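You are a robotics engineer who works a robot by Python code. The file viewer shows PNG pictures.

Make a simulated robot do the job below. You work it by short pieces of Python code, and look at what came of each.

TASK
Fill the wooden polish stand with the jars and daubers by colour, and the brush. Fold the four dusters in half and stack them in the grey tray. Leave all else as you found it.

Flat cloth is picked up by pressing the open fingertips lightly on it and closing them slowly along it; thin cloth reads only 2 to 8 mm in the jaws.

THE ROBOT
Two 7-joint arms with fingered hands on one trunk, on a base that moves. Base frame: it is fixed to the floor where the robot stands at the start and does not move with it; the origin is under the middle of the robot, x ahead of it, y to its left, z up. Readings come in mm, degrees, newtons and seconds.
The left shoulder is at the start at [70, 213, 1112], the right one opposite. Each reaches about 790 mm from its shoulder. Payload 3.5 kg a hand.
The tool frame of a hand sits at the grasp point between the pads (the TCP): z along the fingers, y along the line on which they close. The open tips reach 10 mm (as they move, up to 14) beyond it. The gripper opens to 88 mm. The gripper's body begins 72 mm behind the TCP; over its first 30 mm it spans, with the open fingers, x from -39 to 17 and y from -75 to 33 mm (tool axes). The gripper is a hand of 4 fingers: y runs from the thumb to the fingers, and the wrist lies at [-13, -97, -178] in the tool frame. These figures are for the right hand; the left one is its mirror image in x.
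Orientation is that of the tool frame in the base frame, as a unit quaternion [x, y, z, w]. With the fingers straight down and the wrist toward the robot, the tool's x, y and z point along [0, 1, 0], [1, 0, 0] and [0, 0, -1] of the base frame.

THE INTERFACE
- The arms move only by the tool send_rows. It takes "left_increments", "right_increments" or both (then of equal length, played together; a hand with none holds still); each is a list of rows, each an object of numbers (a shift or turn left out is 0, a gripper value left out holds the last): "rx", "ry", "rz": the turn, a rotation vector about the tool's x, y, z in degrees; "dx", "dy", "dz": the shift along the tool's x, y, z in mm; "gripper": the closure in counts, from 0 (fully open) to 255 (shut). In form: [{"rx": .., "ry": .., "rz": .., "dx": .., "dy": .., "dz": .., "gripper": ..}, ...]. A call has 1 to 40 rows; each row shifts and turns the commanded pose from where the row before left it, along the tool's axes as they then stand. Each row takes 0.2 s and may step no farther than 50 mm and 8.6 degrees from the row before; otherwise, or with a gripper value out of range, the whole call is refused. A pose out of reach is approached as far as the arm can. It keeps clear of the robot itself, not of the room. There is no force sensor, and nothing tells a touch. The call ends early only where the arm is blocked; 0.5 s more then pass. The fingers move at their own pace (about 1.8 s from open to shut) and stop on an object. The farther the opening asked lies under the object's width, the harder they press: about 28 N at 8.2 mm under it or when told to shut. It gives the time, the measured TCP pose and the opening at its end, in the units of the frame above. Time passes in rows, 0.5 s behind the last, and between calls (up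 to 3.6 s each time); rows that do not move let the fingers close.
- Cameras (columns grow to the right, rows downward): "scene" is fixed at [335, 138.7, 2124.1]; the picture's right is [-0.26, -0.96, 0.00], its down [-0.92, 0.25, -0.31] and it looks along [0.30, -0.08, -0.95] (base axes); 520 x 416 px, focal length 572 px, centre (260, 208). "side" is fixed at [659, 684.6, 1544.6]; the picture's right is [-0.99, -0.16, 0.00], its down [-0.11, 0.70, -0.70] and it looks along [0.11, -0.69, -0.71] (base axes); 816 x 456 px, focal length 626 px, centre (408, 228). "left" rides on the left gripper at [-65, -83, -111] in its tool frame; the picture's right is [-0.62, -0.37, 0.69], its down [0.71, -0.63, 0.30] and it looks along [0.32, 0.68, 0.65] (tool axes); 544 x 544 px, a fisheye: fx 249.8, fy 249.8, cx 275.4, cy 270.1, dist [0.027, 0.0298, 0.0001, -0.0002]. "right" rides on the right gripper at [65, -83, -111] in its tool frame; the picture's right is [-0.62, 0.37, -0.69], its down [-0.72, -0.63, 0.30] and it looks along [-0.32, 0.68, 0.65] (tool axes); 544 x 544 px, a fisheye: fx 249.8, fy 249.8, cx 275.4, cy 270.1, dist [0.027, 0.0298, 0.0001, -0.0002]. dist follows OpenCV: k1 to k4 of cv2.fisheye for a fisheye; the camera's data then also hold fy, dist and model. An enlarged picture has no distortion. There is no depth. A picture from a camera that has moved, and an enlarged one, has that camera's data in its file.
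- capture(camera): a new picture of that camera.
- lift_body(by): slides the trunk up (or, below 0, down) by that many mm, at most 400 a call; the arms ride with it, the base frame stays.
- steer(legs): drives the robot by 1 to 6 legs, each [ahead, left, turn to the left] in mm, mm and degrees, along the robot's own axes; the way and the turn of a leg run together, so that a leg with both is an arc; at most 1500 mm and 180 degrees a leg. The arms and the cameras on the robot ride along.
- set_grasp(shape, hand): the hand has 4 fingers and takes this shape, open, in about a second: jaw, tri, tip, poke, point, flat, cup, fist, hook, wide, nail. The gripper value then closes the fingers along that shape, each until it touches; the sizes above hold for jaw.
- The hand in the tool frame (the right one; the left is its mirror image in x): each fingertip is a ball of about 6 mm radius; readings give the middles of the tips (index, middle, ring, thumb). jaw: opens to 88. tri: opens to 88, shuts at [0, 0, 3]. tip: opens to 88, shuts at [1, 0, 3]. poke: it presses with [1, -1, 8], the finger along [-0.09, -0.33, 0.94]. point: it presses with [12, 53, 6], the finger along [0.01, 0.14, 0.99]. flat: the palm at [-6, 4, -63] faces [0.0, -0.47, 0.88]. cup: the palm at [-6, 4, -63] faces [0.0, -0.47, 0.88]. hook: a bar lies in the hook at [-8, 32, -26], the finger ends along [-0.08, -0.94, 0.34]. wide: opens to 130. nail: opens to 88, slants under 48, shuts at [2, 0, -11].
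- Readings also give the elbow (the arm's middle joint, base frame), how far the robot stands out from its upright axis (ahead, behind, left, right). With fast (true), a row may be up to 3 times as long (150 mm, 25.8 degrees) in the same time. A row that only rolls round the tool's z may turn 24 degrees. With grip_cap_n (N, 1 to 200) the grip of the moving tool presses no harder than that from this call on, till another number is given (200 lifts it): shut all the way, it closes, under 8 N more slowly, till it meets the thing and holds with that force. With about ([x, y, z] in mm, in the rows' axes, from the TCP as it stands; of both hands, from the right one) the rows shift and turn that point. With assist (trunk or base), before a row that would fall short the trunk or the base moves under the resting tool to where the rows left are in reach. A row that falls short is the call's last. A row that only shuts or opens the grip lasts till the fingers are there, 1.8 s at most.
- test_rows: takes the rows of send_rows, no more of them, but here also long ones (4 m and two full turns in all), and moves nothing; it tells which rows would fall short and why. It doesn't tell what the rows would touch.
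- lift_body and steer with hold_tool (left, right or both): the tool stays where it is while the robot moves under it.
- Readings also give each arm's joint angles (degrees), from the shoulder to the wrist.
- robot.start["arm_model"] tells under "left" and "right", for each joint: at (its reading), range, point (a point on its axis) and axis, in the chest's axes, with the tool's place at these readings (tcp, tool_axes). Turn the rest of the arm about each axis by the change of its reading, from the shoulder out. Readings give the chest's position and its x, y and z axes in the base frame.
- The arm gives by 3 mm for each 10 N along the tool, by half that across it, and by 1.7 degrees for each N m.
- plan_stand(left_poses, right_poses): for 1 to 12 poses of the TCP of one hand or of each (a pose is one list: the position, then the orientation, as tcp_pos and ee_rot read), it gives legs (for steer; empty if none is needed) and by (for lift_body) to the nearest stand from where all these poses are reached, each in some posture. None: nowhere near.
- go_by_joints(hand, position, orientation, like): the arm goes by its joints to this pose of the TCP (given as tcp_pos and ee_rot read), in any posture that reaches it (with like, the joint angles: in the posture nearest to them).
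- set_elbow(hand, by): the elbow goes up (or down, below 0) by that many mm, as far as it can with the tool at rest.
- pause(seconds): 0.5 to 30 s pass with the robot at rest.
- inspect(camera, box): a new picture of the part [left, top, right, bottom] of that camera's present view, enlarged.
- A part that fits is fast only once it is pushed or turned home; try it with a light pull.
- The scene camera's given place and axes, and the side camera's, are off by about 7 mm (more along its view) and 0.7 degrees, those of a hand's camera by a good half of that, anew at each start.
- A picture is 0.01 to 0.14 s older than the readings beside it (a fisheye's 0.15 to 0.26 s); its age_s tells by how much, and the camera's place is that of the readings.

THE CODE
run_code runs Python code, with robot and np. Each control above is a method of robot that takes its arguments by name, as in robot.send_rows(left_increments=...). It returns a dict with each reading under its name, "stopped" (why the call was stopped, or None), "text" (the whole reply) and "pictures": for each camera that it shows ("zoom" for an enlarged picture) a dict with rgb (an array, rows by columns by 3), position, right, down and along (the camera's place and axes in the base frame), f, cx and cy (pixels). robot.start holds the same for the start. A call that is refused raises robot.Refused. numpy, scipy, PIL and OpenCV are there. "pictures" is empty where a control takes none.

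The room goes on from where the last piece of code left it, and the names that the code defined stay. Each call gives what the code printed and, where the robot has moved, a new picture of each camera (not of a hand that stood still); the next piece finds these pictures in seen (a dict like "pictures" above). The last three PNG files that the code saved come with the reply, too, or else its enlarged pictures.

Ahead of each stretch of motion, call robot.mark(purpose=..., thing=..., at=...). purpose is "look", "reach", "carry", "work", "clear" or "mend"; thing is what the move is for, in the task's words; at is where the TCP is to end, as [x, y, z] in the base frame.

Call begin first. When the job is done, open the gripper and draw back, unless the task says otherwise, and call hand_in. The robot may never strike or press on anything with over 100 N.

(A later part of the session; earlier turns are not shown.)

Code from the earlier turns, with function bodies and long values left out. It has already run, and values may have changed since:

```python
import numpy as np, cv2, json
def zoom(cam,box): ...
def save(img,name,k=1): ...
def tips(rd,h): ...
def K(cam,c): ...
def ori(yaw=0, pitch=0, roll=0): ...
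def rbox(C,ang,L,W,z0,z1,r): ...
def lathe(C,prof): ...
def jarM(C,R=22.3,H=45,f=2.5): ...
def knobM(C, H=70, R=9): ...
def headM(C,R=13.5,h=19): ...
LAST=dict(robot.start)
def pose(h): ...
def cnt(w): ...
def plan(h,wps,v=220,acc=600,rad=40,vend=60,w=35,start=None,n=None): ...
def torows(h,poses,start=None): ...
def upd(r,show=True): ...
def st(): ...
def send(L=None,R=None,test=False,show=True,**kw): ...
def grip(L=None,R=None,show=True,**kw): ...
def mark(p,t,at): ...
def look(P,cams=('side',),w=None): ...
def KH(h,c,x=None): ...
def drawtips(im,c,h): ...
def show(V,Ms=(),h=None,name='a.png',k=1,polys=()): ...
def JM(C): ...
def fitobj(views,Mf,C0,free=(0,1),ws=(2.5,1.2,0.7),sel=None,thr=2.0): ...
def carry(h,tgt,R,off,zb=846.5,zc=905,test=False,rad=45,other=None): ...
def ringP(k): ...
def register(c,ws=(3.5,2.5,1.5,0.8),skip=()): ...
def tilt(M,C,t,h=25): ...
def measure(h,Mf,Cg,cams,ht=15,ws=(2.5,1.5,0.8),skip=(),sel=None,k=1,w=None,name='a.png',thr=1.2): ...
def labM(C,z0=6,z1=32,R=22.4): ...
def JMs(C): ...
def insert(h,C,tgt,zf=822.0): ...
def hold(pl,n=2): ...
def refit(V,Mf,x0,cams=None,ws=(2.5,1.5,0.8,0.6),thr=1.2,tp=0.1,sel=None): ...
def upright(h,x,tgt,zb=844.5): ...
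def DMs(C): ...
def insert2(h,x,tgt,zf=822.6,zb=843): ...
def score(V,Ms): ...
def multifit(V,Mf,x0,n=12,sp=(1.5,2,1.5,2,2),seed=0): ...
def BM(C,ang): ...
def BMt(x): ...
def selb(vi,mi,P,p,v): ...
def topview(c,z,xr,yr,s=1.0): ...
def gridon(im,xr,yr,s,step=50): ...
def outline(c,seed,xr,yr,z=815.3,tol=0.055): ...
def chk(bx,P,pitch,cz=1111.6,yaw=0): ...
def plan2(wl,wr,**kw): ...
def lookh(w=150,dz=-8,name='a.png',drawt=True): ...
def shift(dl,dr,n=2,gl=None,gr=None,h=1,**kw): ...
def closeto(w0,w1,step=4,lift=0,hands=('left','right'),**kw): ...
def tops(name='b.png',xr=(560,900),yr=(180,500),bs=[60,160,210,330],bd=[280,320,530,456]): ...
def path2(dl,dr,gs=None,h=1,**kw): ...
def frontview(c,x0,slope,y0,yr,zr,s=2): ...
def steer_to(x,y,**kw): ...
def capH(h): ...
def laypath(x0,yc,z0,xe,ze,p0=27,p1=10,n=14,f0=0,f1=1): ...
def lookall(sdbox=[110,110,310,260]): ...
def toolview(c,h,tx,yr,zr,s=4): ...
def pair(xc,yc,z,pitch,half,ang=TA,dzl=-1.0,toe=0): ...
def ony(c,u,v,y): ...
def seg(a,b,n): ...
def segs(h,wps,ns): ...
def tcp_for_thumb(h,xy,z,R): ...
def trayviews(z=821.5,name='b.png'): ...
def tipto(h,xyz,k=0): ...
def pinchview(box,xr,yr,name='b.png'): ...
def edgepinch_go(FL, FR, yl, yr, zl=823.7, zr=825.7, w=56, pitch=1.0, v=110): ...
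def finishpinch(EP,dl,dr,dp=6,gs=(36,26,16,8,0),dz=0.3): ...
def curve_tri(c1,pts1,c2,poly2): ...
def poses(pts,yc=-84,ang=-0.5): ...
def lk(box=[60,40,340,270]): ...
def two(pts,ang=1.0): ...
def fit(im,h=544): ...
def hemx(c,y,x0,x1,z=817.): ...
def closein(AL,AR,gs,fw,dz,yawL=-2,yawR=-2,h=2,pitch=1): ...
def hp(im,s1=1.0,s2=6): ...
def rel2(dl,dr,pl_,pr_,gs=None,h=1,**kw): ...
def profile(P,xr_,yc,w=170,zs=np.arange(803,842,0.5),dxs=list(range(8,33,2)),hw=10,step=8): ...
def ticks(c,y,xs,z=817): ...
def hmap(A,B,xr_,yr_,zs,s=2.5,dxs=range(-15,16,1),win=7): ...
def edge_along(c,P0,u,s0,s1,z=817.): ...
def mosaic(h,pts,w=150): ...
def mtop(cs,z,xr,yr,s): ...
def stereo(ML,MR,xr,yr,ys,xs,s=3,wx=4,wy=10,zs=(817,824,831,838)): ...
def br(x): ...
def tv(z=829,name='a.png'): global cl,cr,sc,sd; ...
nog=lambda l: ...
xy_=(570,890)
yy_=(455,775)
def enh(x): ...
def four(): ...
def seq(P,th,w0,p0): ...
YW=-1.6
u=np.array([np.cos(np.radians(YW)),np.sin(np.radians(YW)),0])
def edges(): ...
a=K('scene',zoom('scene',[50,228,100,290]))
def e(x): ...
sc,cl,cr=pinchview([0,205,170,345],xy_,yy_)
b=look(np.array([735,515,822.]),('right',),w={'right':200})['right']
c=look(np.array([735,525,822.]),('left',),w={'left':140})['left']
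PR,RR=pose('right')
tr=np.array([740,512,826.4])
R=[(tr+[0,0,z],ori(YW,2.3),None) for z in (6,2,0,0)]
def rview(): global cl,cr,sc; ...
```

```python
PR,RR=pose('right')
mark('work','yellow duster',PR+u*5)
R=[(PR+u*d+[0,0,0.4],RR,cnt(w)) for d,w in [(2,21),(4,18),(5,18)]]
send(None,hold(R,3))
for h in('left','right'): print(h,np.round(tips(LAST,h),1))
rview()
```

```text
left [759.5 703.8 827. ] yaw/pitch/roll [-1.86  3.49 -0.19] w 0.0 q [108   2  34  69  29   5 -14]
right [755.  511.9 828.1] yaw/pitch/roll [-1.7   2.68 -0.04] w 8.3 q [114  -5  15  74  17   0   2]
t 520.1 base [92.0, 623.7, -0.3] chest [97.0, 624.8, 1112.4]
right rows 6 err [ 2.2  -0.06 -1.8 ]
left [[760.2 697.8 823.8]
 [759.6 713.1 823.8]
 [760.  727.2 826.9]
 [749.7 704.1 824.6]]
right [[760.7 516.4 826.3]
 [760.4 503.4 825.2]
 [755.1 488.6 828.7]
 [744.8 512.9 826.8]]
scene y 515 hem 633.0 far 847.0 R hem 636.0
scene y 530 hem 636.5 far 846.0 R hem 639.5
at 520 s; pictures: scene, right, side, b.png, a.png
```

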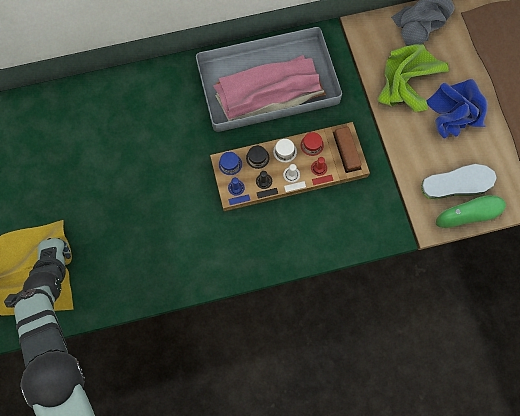

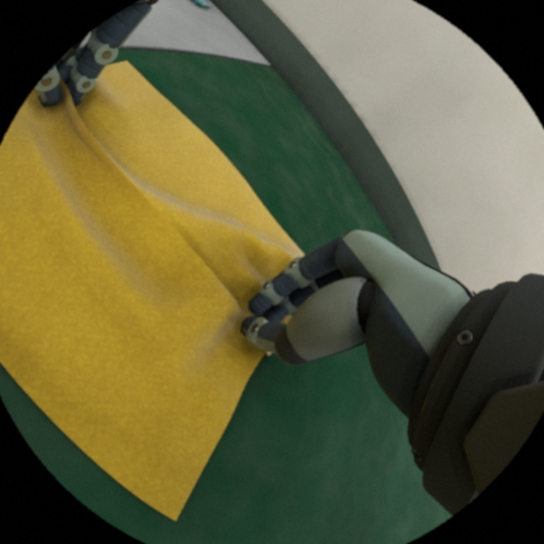

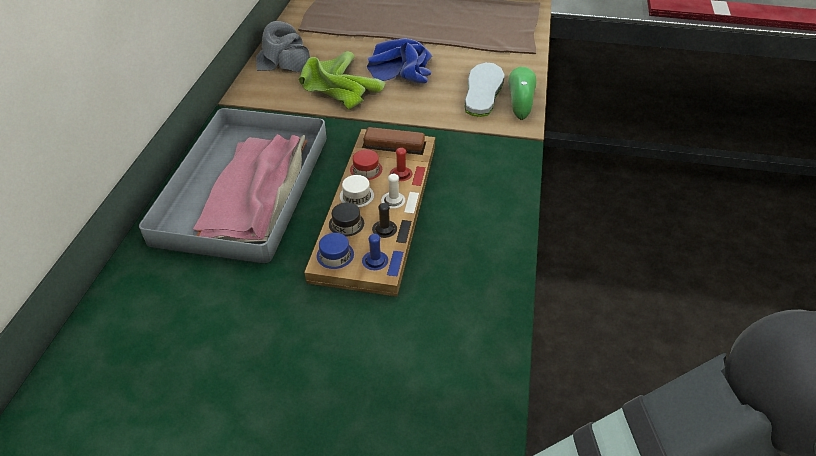

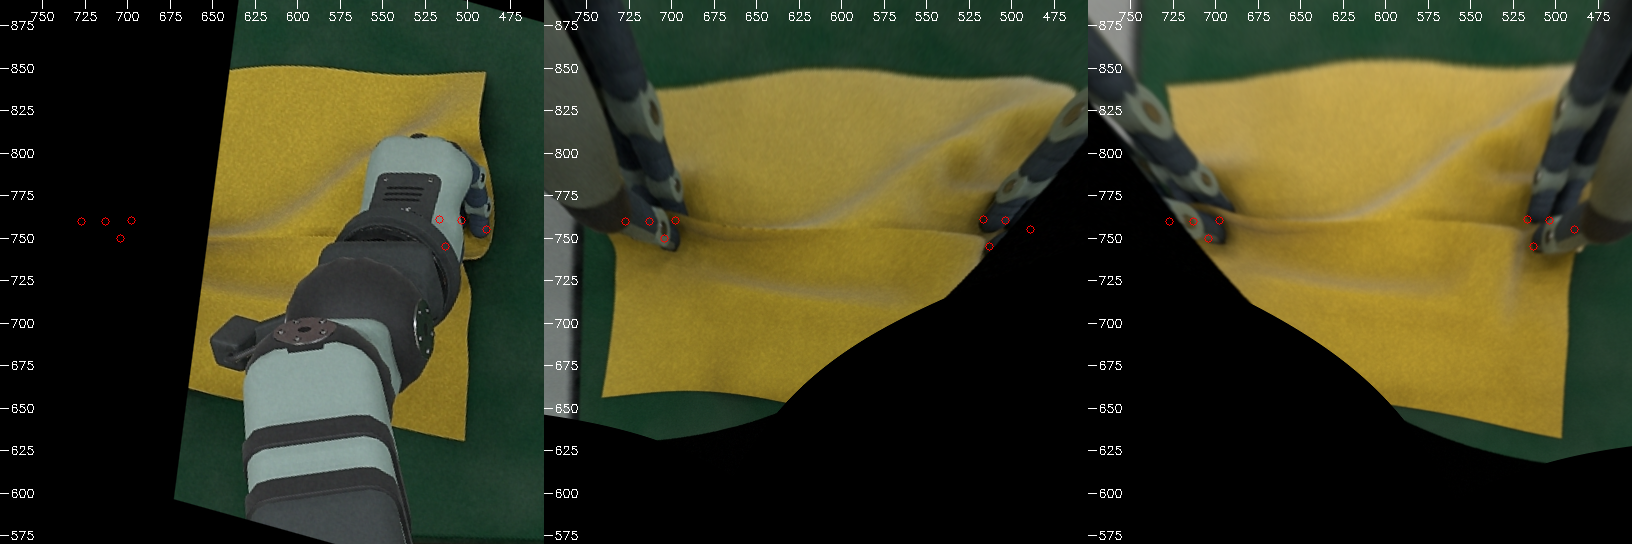

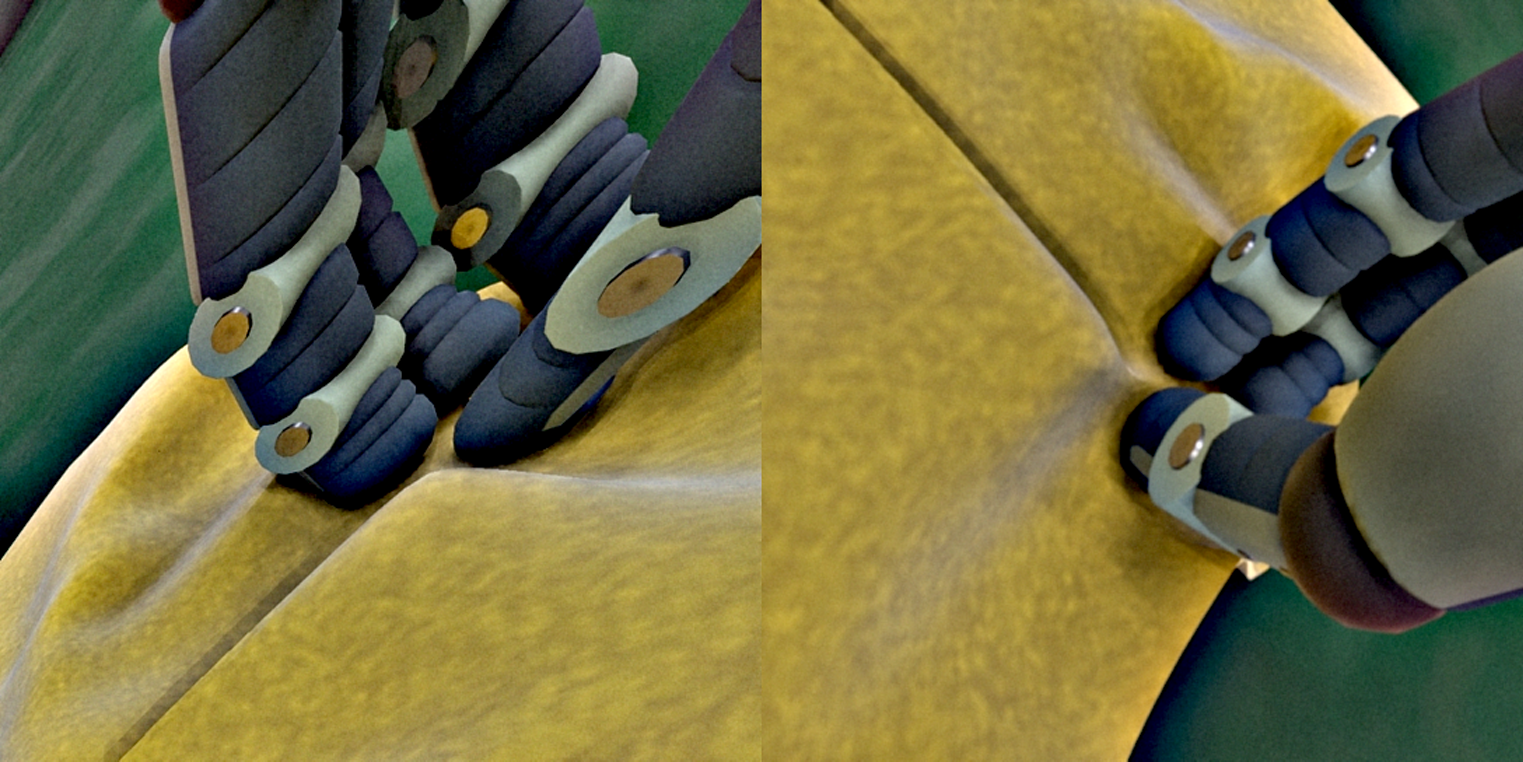

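```python
PR,RR=pose('right')
tr=np.array([757,512,826.4])
mark('mend','yellow duster',tr+[0,0,22])
R=segs('right',[(PR+[0,0,12],None,22),(tr+[0,0,24],ori(YW,2),50),(tr+[0,0,24],None,50)],[1,1,1])
send(None,R)
for h in('left','right'): print(h,np.round(tips(LAST,h),1))
sc,cl,cr=pinchview([0,205,170,345],xy_,yy_)
a=K('scene',zoom('scene',[45,215,105,290]))
b=look(np.array([765,520,822.]),('right',),w={'right':190})['right']
c=look(np.array([765,520,822.]),('left',),w={'left':130})['left']
save(np.hstack([cv2.resize(e(a),(int(544*a['rgb'].shape[1]/a['rgb'].shape[0]),544)),e(c),e(b)]),'a.png',1)
def prof(ys,pts,x0=685,x1=860):
    ML=mosaic('left',pts,130);MR=mosaic('right',pts,130)
    out=stereo(ML,MR,(x0-25,x1+25),(460,730),ys,np.arange(x0,x1,2),wx=3,wy=8,zs=(817,823,829,835,841))
    im=np.full((175*len(ys)+25,1200,3),255,np.uint8)
    for k,(y,r) in enumerate(out.items()):
        y0=160+k*175
        for x in range(680,880,10):
            cv2.line(im,((x-670)*5,y0-150),((x-670)*5,y0+10),(220,220,220),1)
            if x%20==0: cv2.putText(im,str(x),((x-670)*5-15,y0+22),0,0.4,(0,0,0),1)
        for z in (810,820,830,840): cv2.line(im,(0,y0-(z-810)*5),(1200,y0-(z-810)*5),(200,200,200),1)
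        cv2.putText(im,'y=%d'%y,(1080,y0-100),0,0.6,(0,0,0),1)
        for p in r: cv2.circle(im,(int((p[0]-670)*5),int(y0-(p[2]-810)*5)),3,(255,0,0) if p[3]>.45 else (0,0,255),-1)
    save(im,'c.png')
prof([510,525,545,575],[(x,y,820) for x in (730,770,820) for y in (510,560)])
```

```text
left [759.5 703.8 827. ] yaw/pitch/roll [-1.86  3.49 -0.19] w 0.0 q [108   2  34  70  29   5 -14]
right [755.8 511.6 848.6] yaw/pitch/roll [-1.14  2.02  0.1 ] w 41.6 q [116  -4  16  74  17  -2   1]
t 521.2 base [92.0, 623.7, -0.3] chest [97.3, 624.7, 1112.4]
right rows 3 err [-1.2 -0.4 -1.8]
left [[760.2 697.8 823.8]
 [759.6 713.1 823.8]
 [760.  727.2 826.9]
 [749.1 704.1 823.9]]
right [[784.9 516.  845.1]
 [785.  501.9 845.3]
 [784.1 488.  849.2]
 [727.  512.1 843.4]]
at 521 s; pictures: scene, right, side, b.png, a.png, c.png
```

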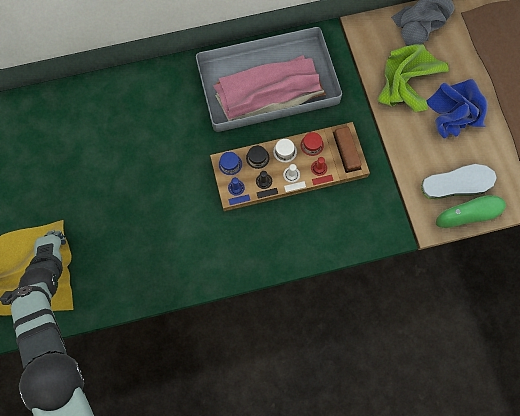

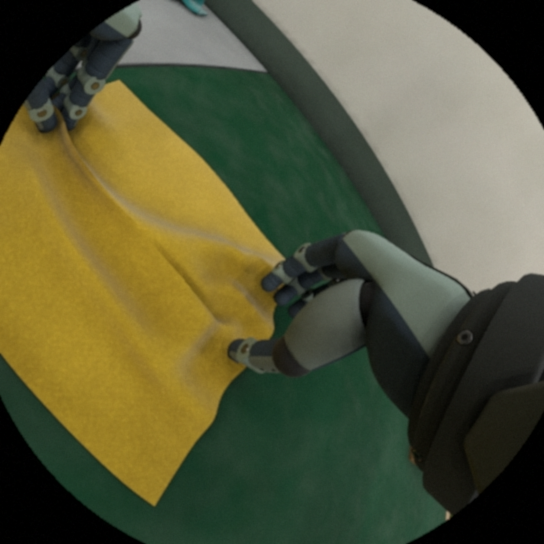

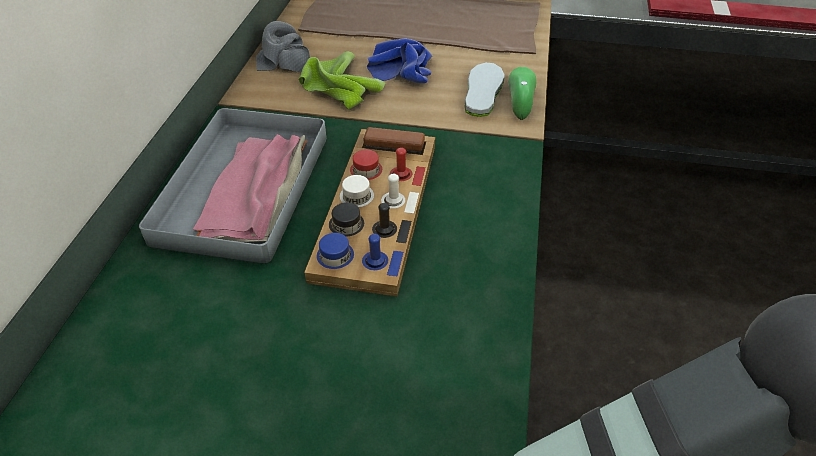

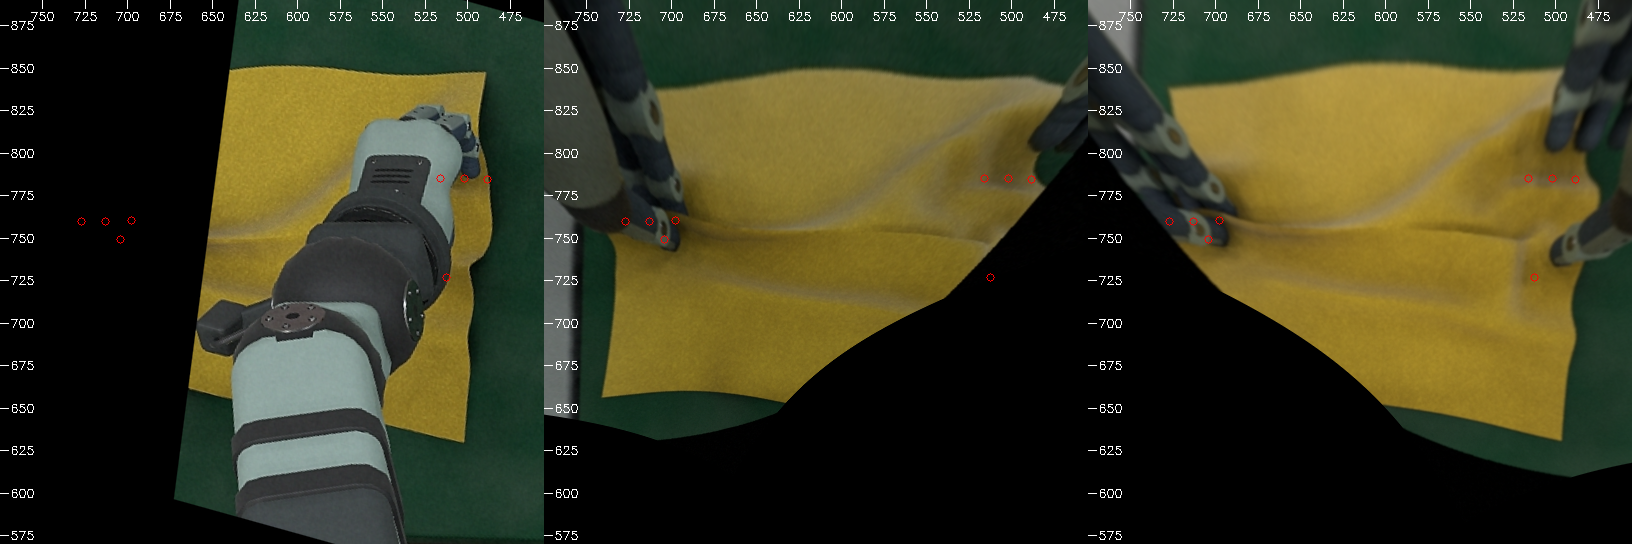

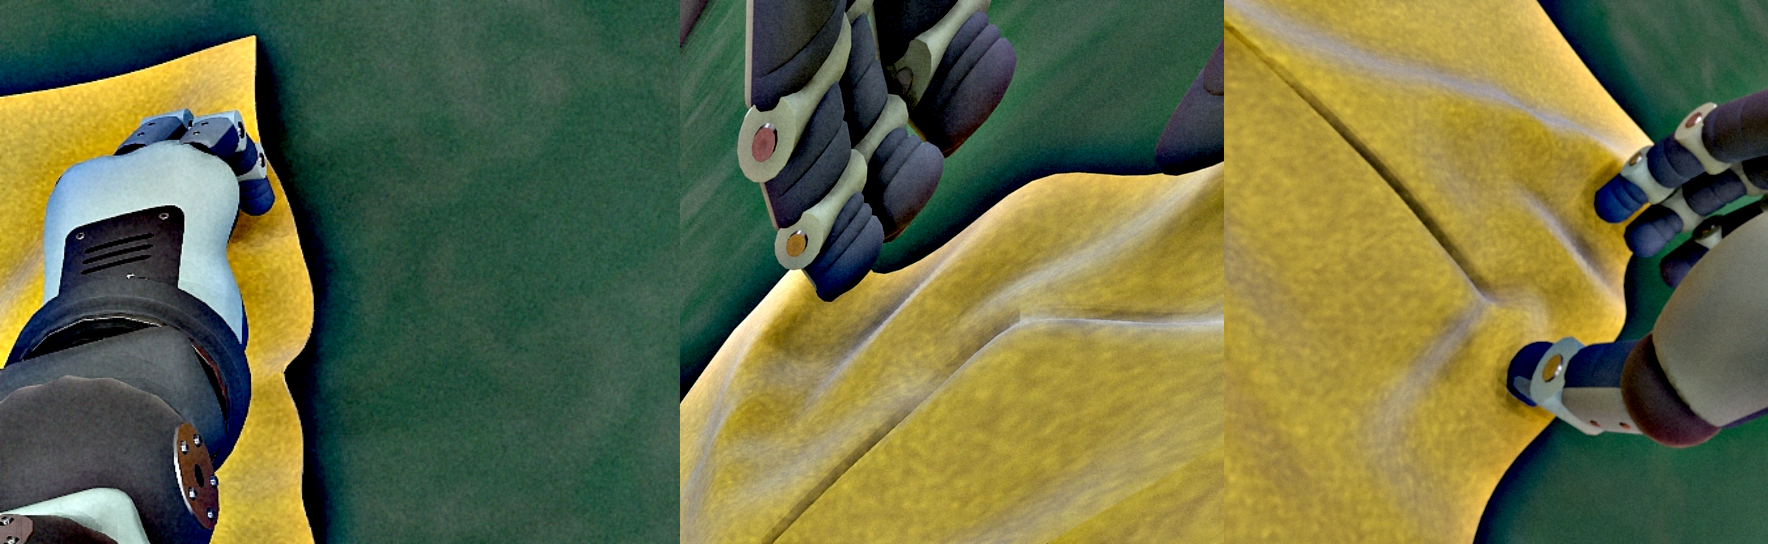

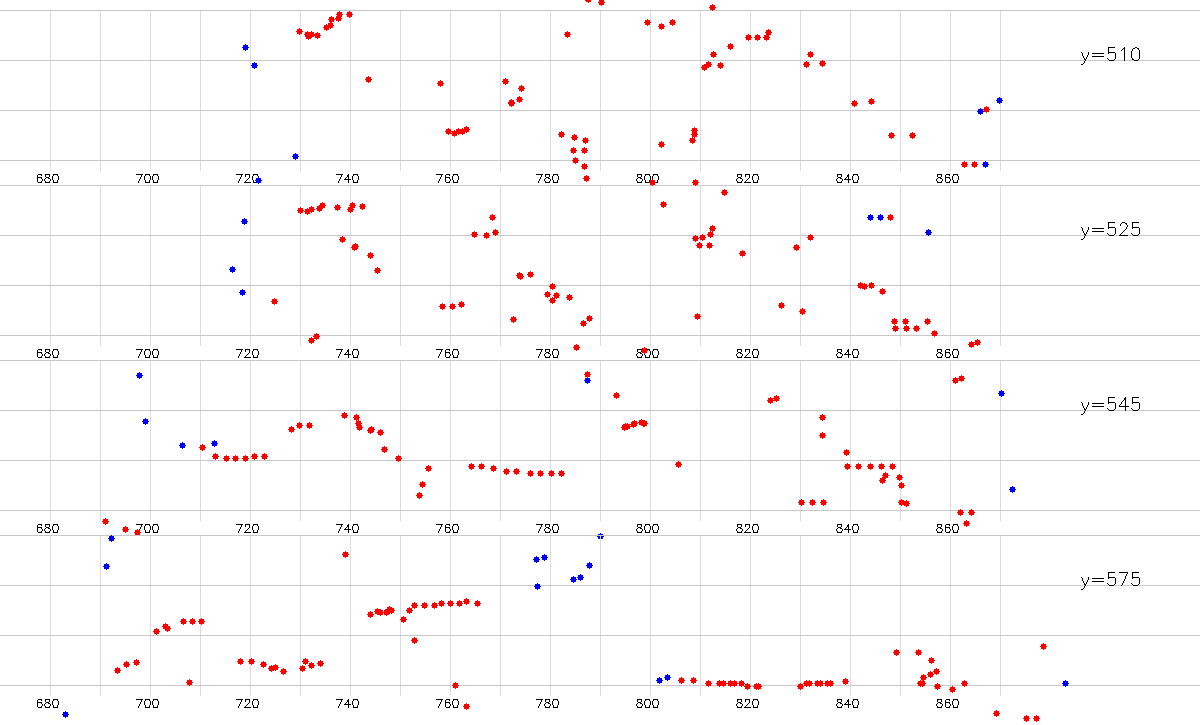

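```python
tr=np.array([750,513,825.8])
mark('work','yellow duster',tr+u*10)
R=[(tr+[2,0,z],ori(YW,1.5),cnt(61)) for z in (22,15)]+[(tr+[0,0,z],ori(YW,1.5),cnt(61)) for z in (8,3,0,0)]
for i,w in enumerate((57,53,49,45,41,37)): R.append((tr+u*(61-w)*0.33,ori(YW,1.5+0.03*i),cnt(w)))
send(None,hold(R,3))
for h in('left','right'): print(h,np.round(tips(LAST,h),1))
rview()
```

```text
left [759.5 703.8 827. ] yaw/pitch/roll [-1.86  3.49 -0.19] w 0.0 q [108   2  34  70  29   5 -14]
right [759.6 513.1 829.6] yaw/pitch/roll [-1.79  1.62  0.19] w 37.2 q [113  -5  15  71  17  -2   1]
t 524.4 base [92.1, 623.7, -0.3] chest [97.3, 624.8, 1112.4]
right rows 15 err [1.68 0.32 3.8 ]
left [[760.2 697.8 823.8]
 [759.6 713.1 823.8]
 [760.  727.2 826.9]
 [749.1 704.4 824.9]]
right [[783.9 518.1 826. ]
 [784.  503.5 827. ]
 [783.9 489.5 828.7]
 [733.6 514.6 825.9]]
scene y 515 hem 658.5 far 845.0 R hem 660.5
scene y 530 hem 658.5 far 845.0 R hem 660.0
at 524 s; pictures: scene, right, side, b.png, a.png
```

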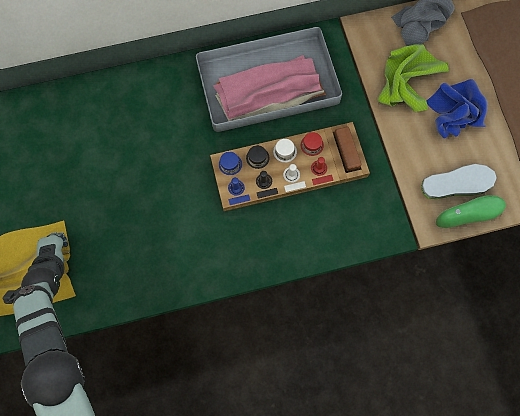

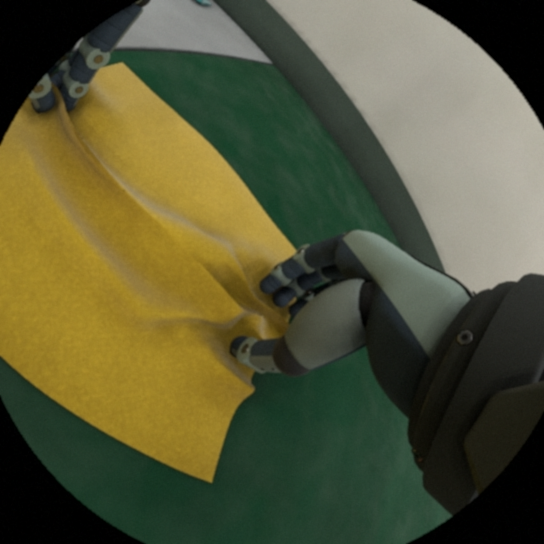

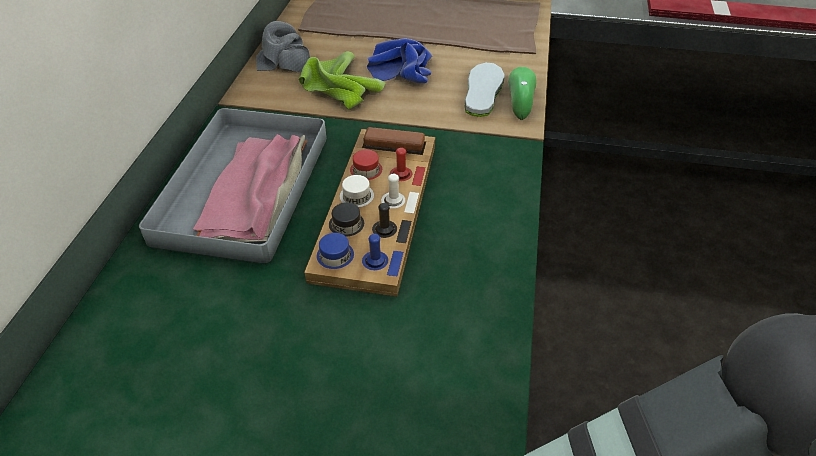

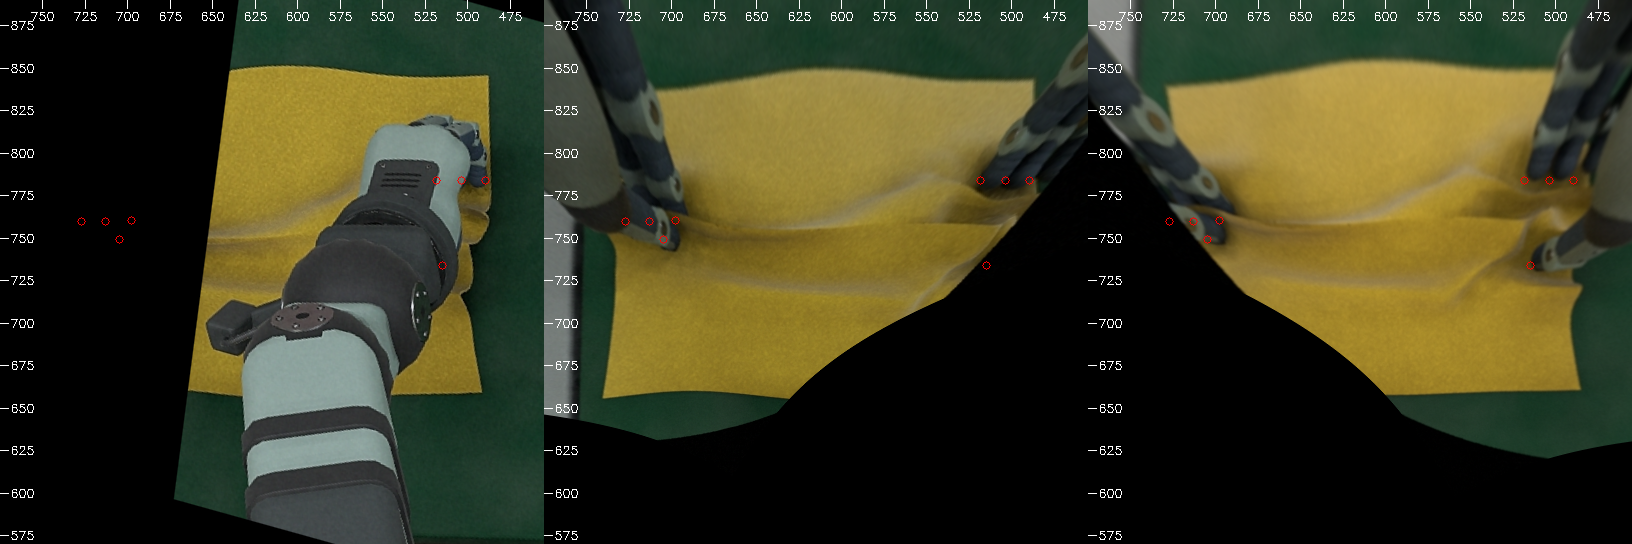

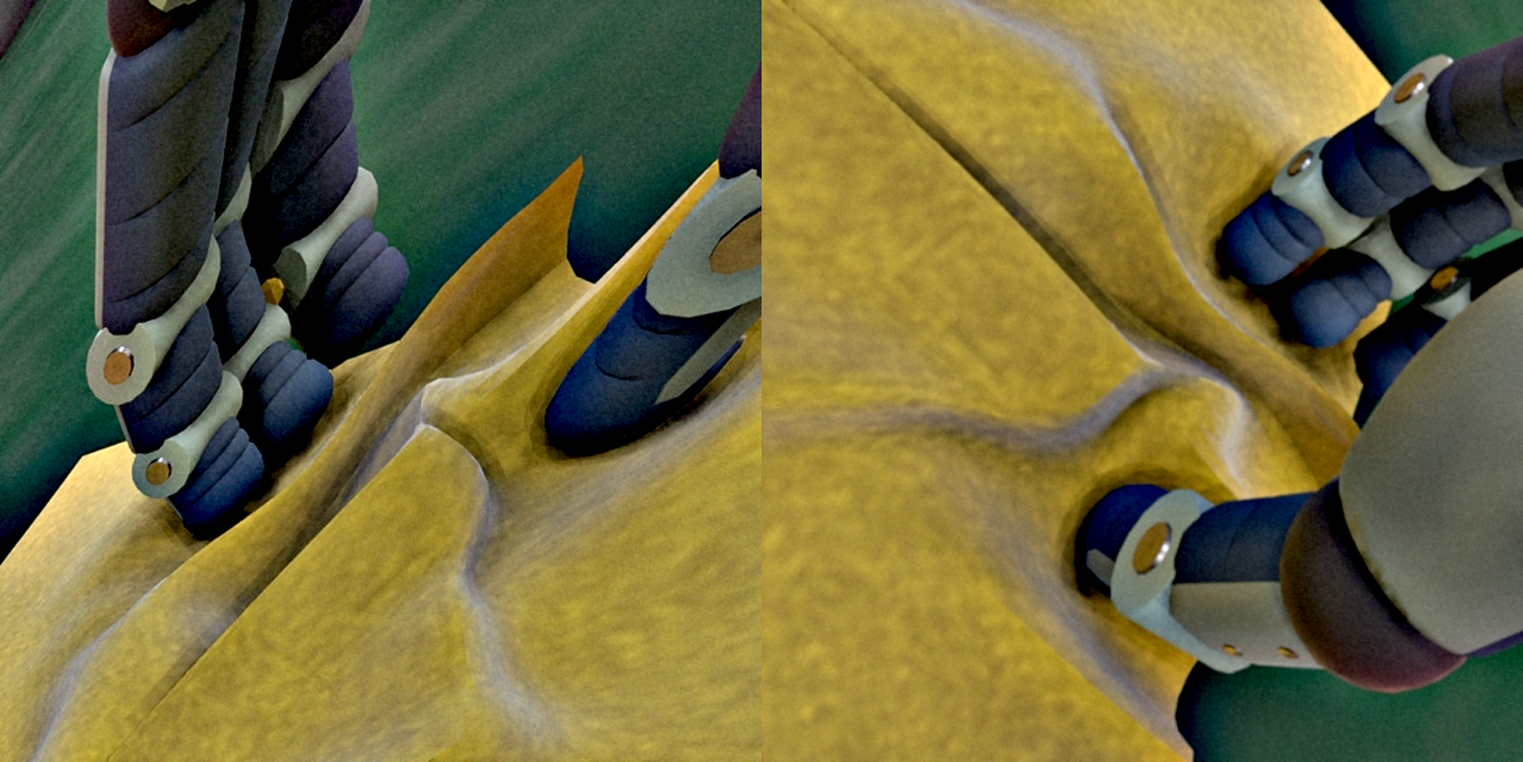

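```python
PR,RR=pose('right')
mark('work','yellow duster',PR-u*2)
R=[(PR+u*d+[0,0,z],ori(YW,p),cnt(w)) for d,z,p,w in [(0,0.5,1.8,34),(-0.5,0.8,2,30),(-1,0.8,2.2,26),(-1.5,0.8,2.4,22),(-2,0.8,2.6,18)]]
send(None,hold(R,3))
for h in('left','right'): print(h,np.round(tips(LAST,h),1))
rview()
```

```text
left [759.6 703.8 827. ] yaw/pitch/roll [-1.86  3.49 -0.19] w 0.0 q [108   2  34  70  29   5 -14]
right [756.  512.8 827.2] yaw/pitch/roll [-1.7   2.52 -0.21] w 12.0 q [113  -5  15  73  17   0   2]
t 526.5 base [92.0, 623.7, -0.3] chest [97.2, 624.7, 1112.4]
right rows 8 err [-1.6  -0.36 -3.2 ]
left [[760.3 697.8 823.8]
 [759.7 713.1 823.8]
 [760.1 727.2 826.9]
 [749.2 704.4 824.9]]
right [[763.4 516.6 825.8]
 [764.  503.2 825.4]
 [760.6 489.4 826.5]
 [747.4 514.7 827. ]]
scene y 515 hem 661.0 far 833.5 R hem 663.0
scene y 530 hem 661.0 far 835.0 R hem 663.0
at 527 s; pictures: scene, right, side, b.png, a.png
```

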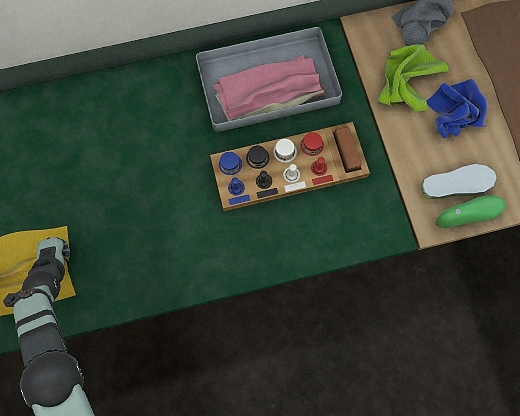

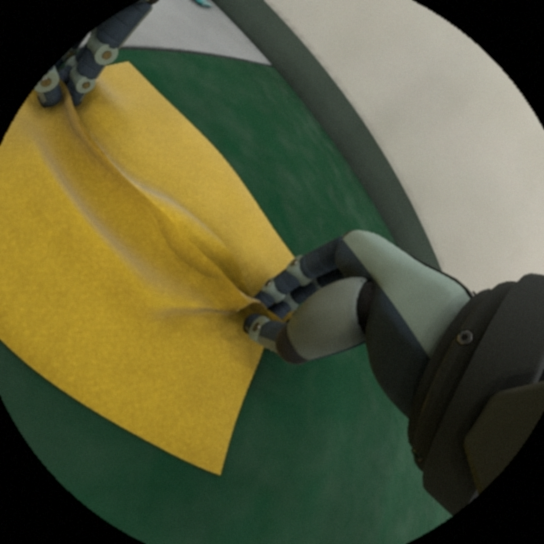

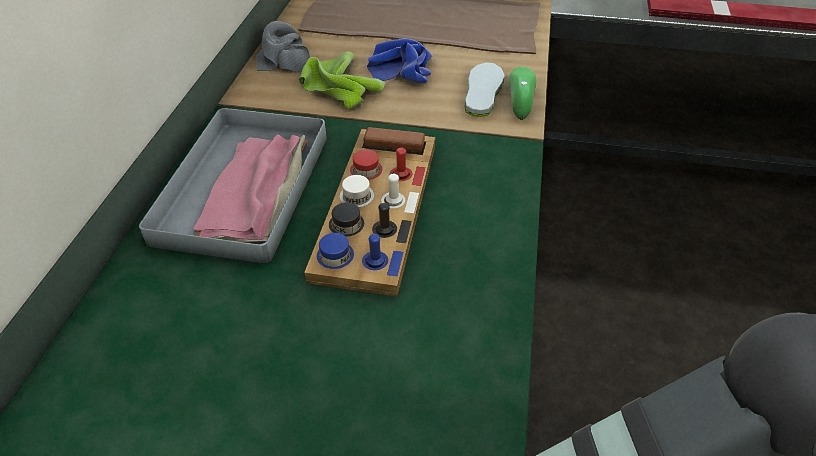

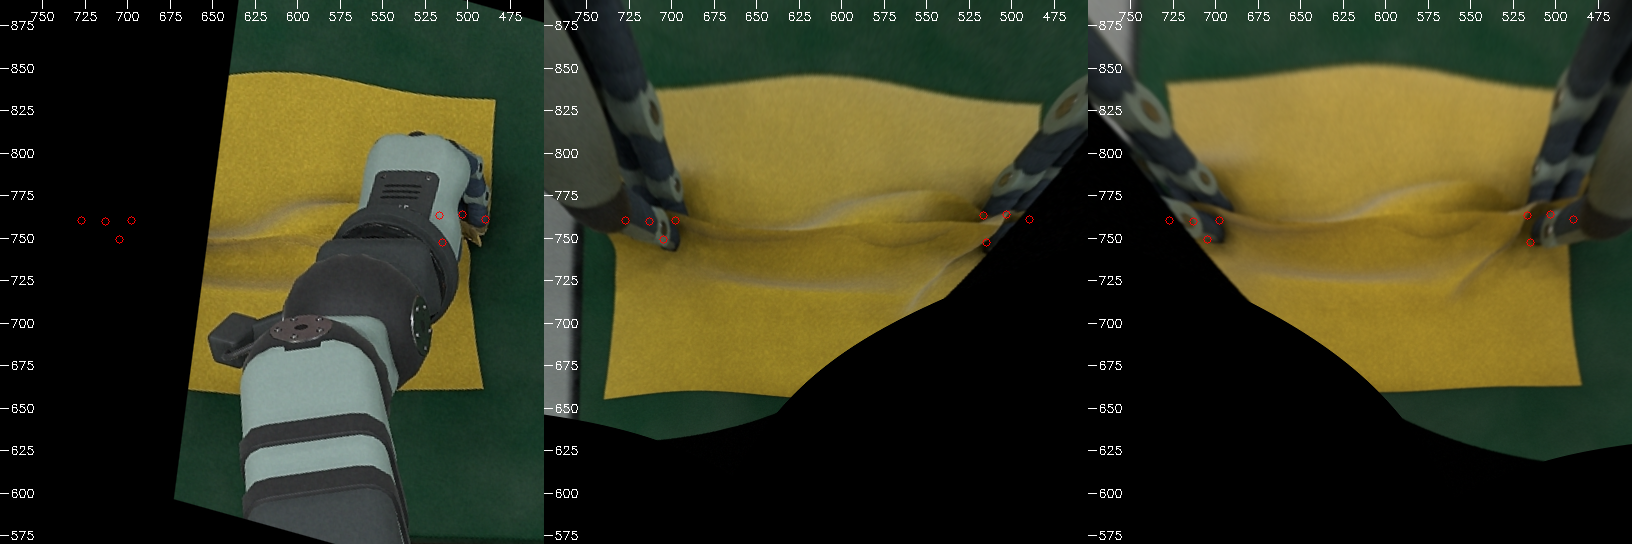

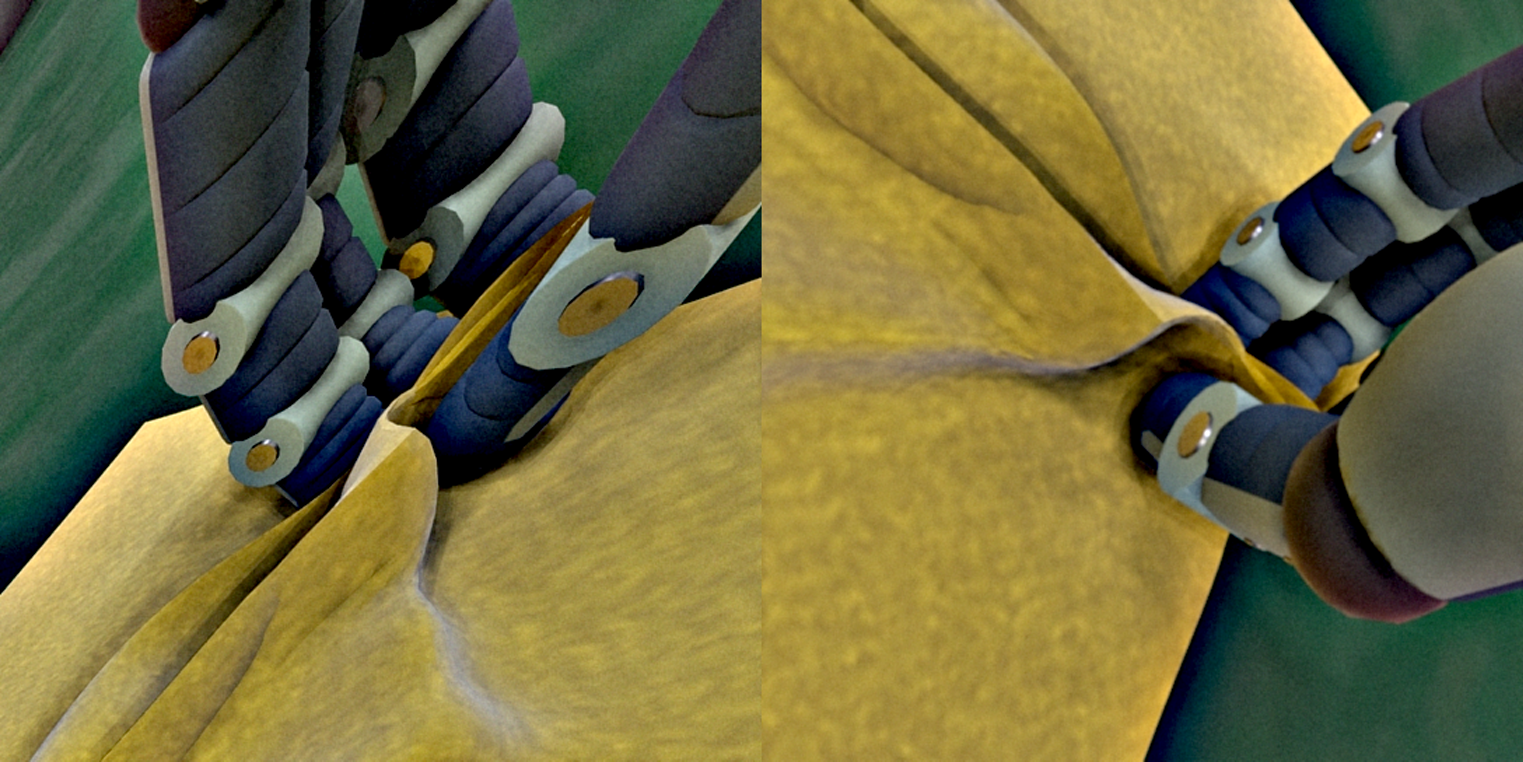

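```python
PR,RR=pose('right')
mark('work','yellow duster',PR)
send(None,[(PR+[0,0,0.5],RR,cnt(8)),(PR+[0,0,1],RR,255.),(PR+[0,0,1],RR,255.),(PR+[0,0,1],RR,255.)],grip_cap_n=20)
PL,RL=pose('left');PR,RR=pose('right');HALF=98.5
mark('carry','yellow duster',[882,620+HALF,992])
L,R=two([(768,765,609,915,917,9),(882,880,620,992,994,27)],ang=1.0)
L[0]=(L[0][0],ori(-1,9),None);R[0]=(R[0][0],ori(-1,9),None)
L=[(PL+[0,1,35],None,None)]+L;R=[(PR+[0,-1,35],None,None)]+R
l,r=plan2(L,R,v=120,acc=300,rad=40)
send(hold(l,1),hold(r,1))
cl,cr=capH('left'),capH('right');save(np.hstack([cl['rgb'],cr['rgb']]),'c.png',1.5)
```

```text
left [759.5 703.7 827. ] yaw/pitch/roll [-1.86  3.49 -0.19] w 0.0 q [108   2  34  70  29   5 -14]
right [756.1 512.4 828.9] yaw/pitch/roll [-1.7   2.52 -0.21] w 1.0 q [114  -5  15  73  17   0   2]
t 528.2 base [92.0, 623.7, -0.3] chest [97.2, 624.5, 1112.4]
right rows 4 err [ 0.1 -0.4  0.7]
left [882.  717.6 990.9] yaw/pitch/roll [ 1.04 26.89 -0.17] w 0.0 q [112  -2  32  48  25   6 -19]
right [881.1 522.5 993. ] yaw/pitch/roll [ 1.09 26.91 -0.01] w 0.3 q [115  -7  13  51  13   1  -3]
t 531.4 base [92.0, 623.7, -0.3] chest [98.9, 624.7, 1111.8]
left rows 14 err [ 0.  -0.9 -1.1]
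right rows 14 err [ 1.1  1.  -1. ]
at 532 s; pictures: scene, right, left, side, c.png
```

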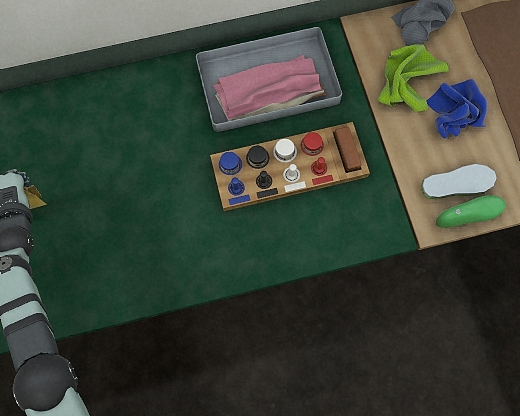

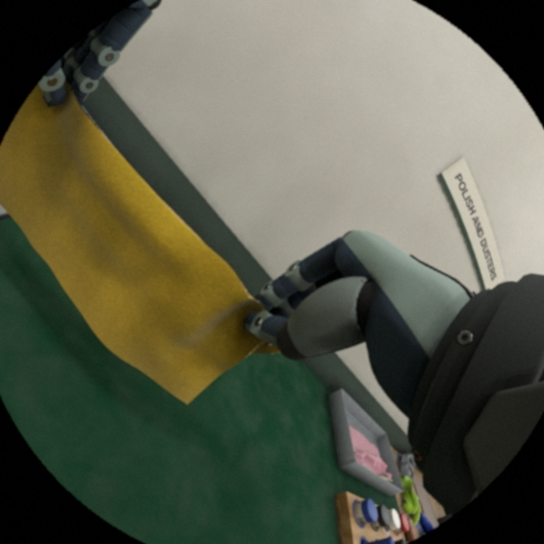

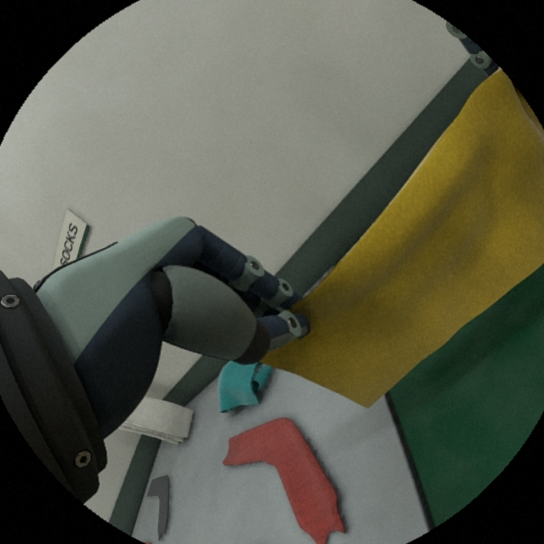

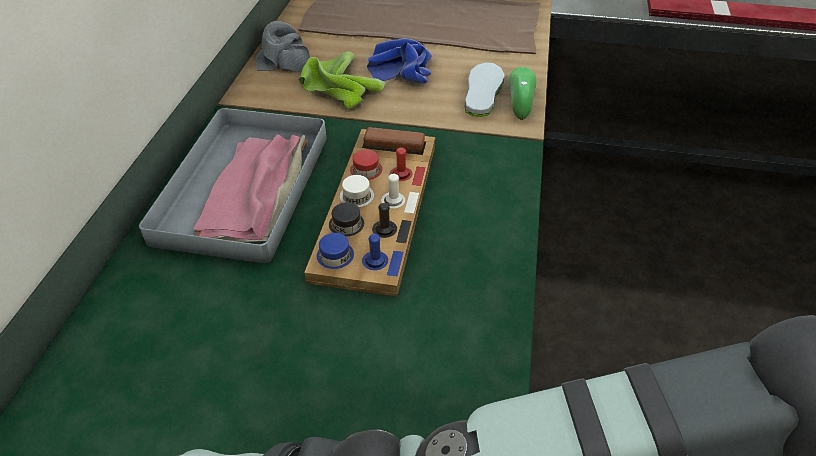

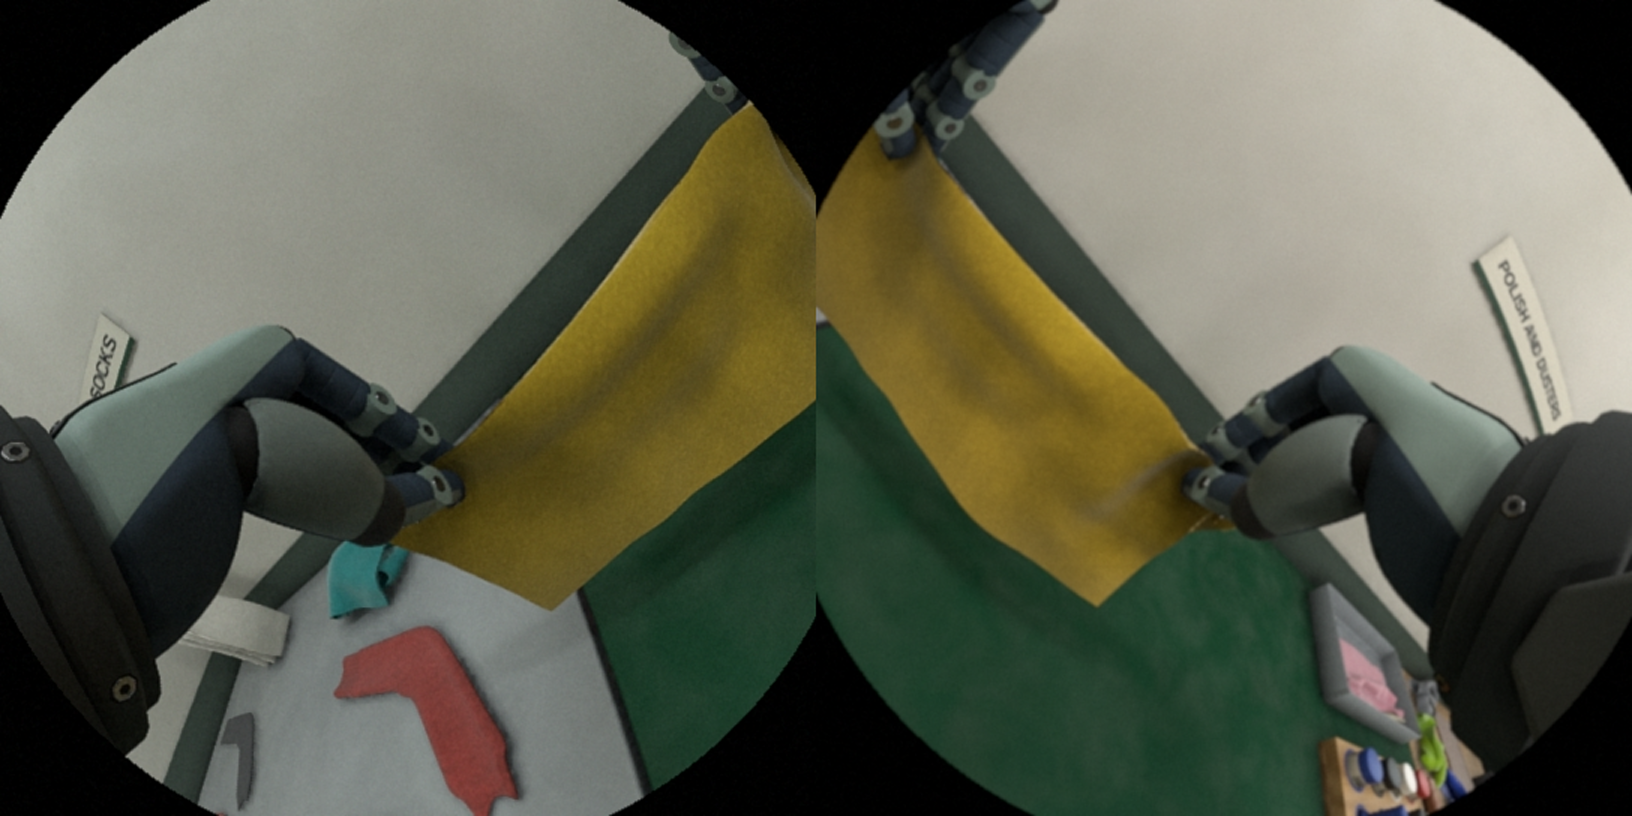

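```python
mark('carry','yellow duster',[1147,-81+HALF,992])
steer_to(359,-78)
sd,sc,cl,cr=lk()
```

```text
left [1144.2   11.8  991.4] yaw/pitch/roll [ 0.02 27.07  0.24] w 0.0 q [112  -2  32  48  25   6 -19]
right [1139.9 -183.6  993.1] yaw/pitch/roll [ 0.46 26.91 -0.19] w 0.3 q [116  -7  13  51  13   1  -3]
t 535.8 base [353.0, -69.4, -1.1] chest [359.5, -70.9, 1111.7]
at 536 s; pictures: scene, right, left, side, a.png, b.png, c.png
```

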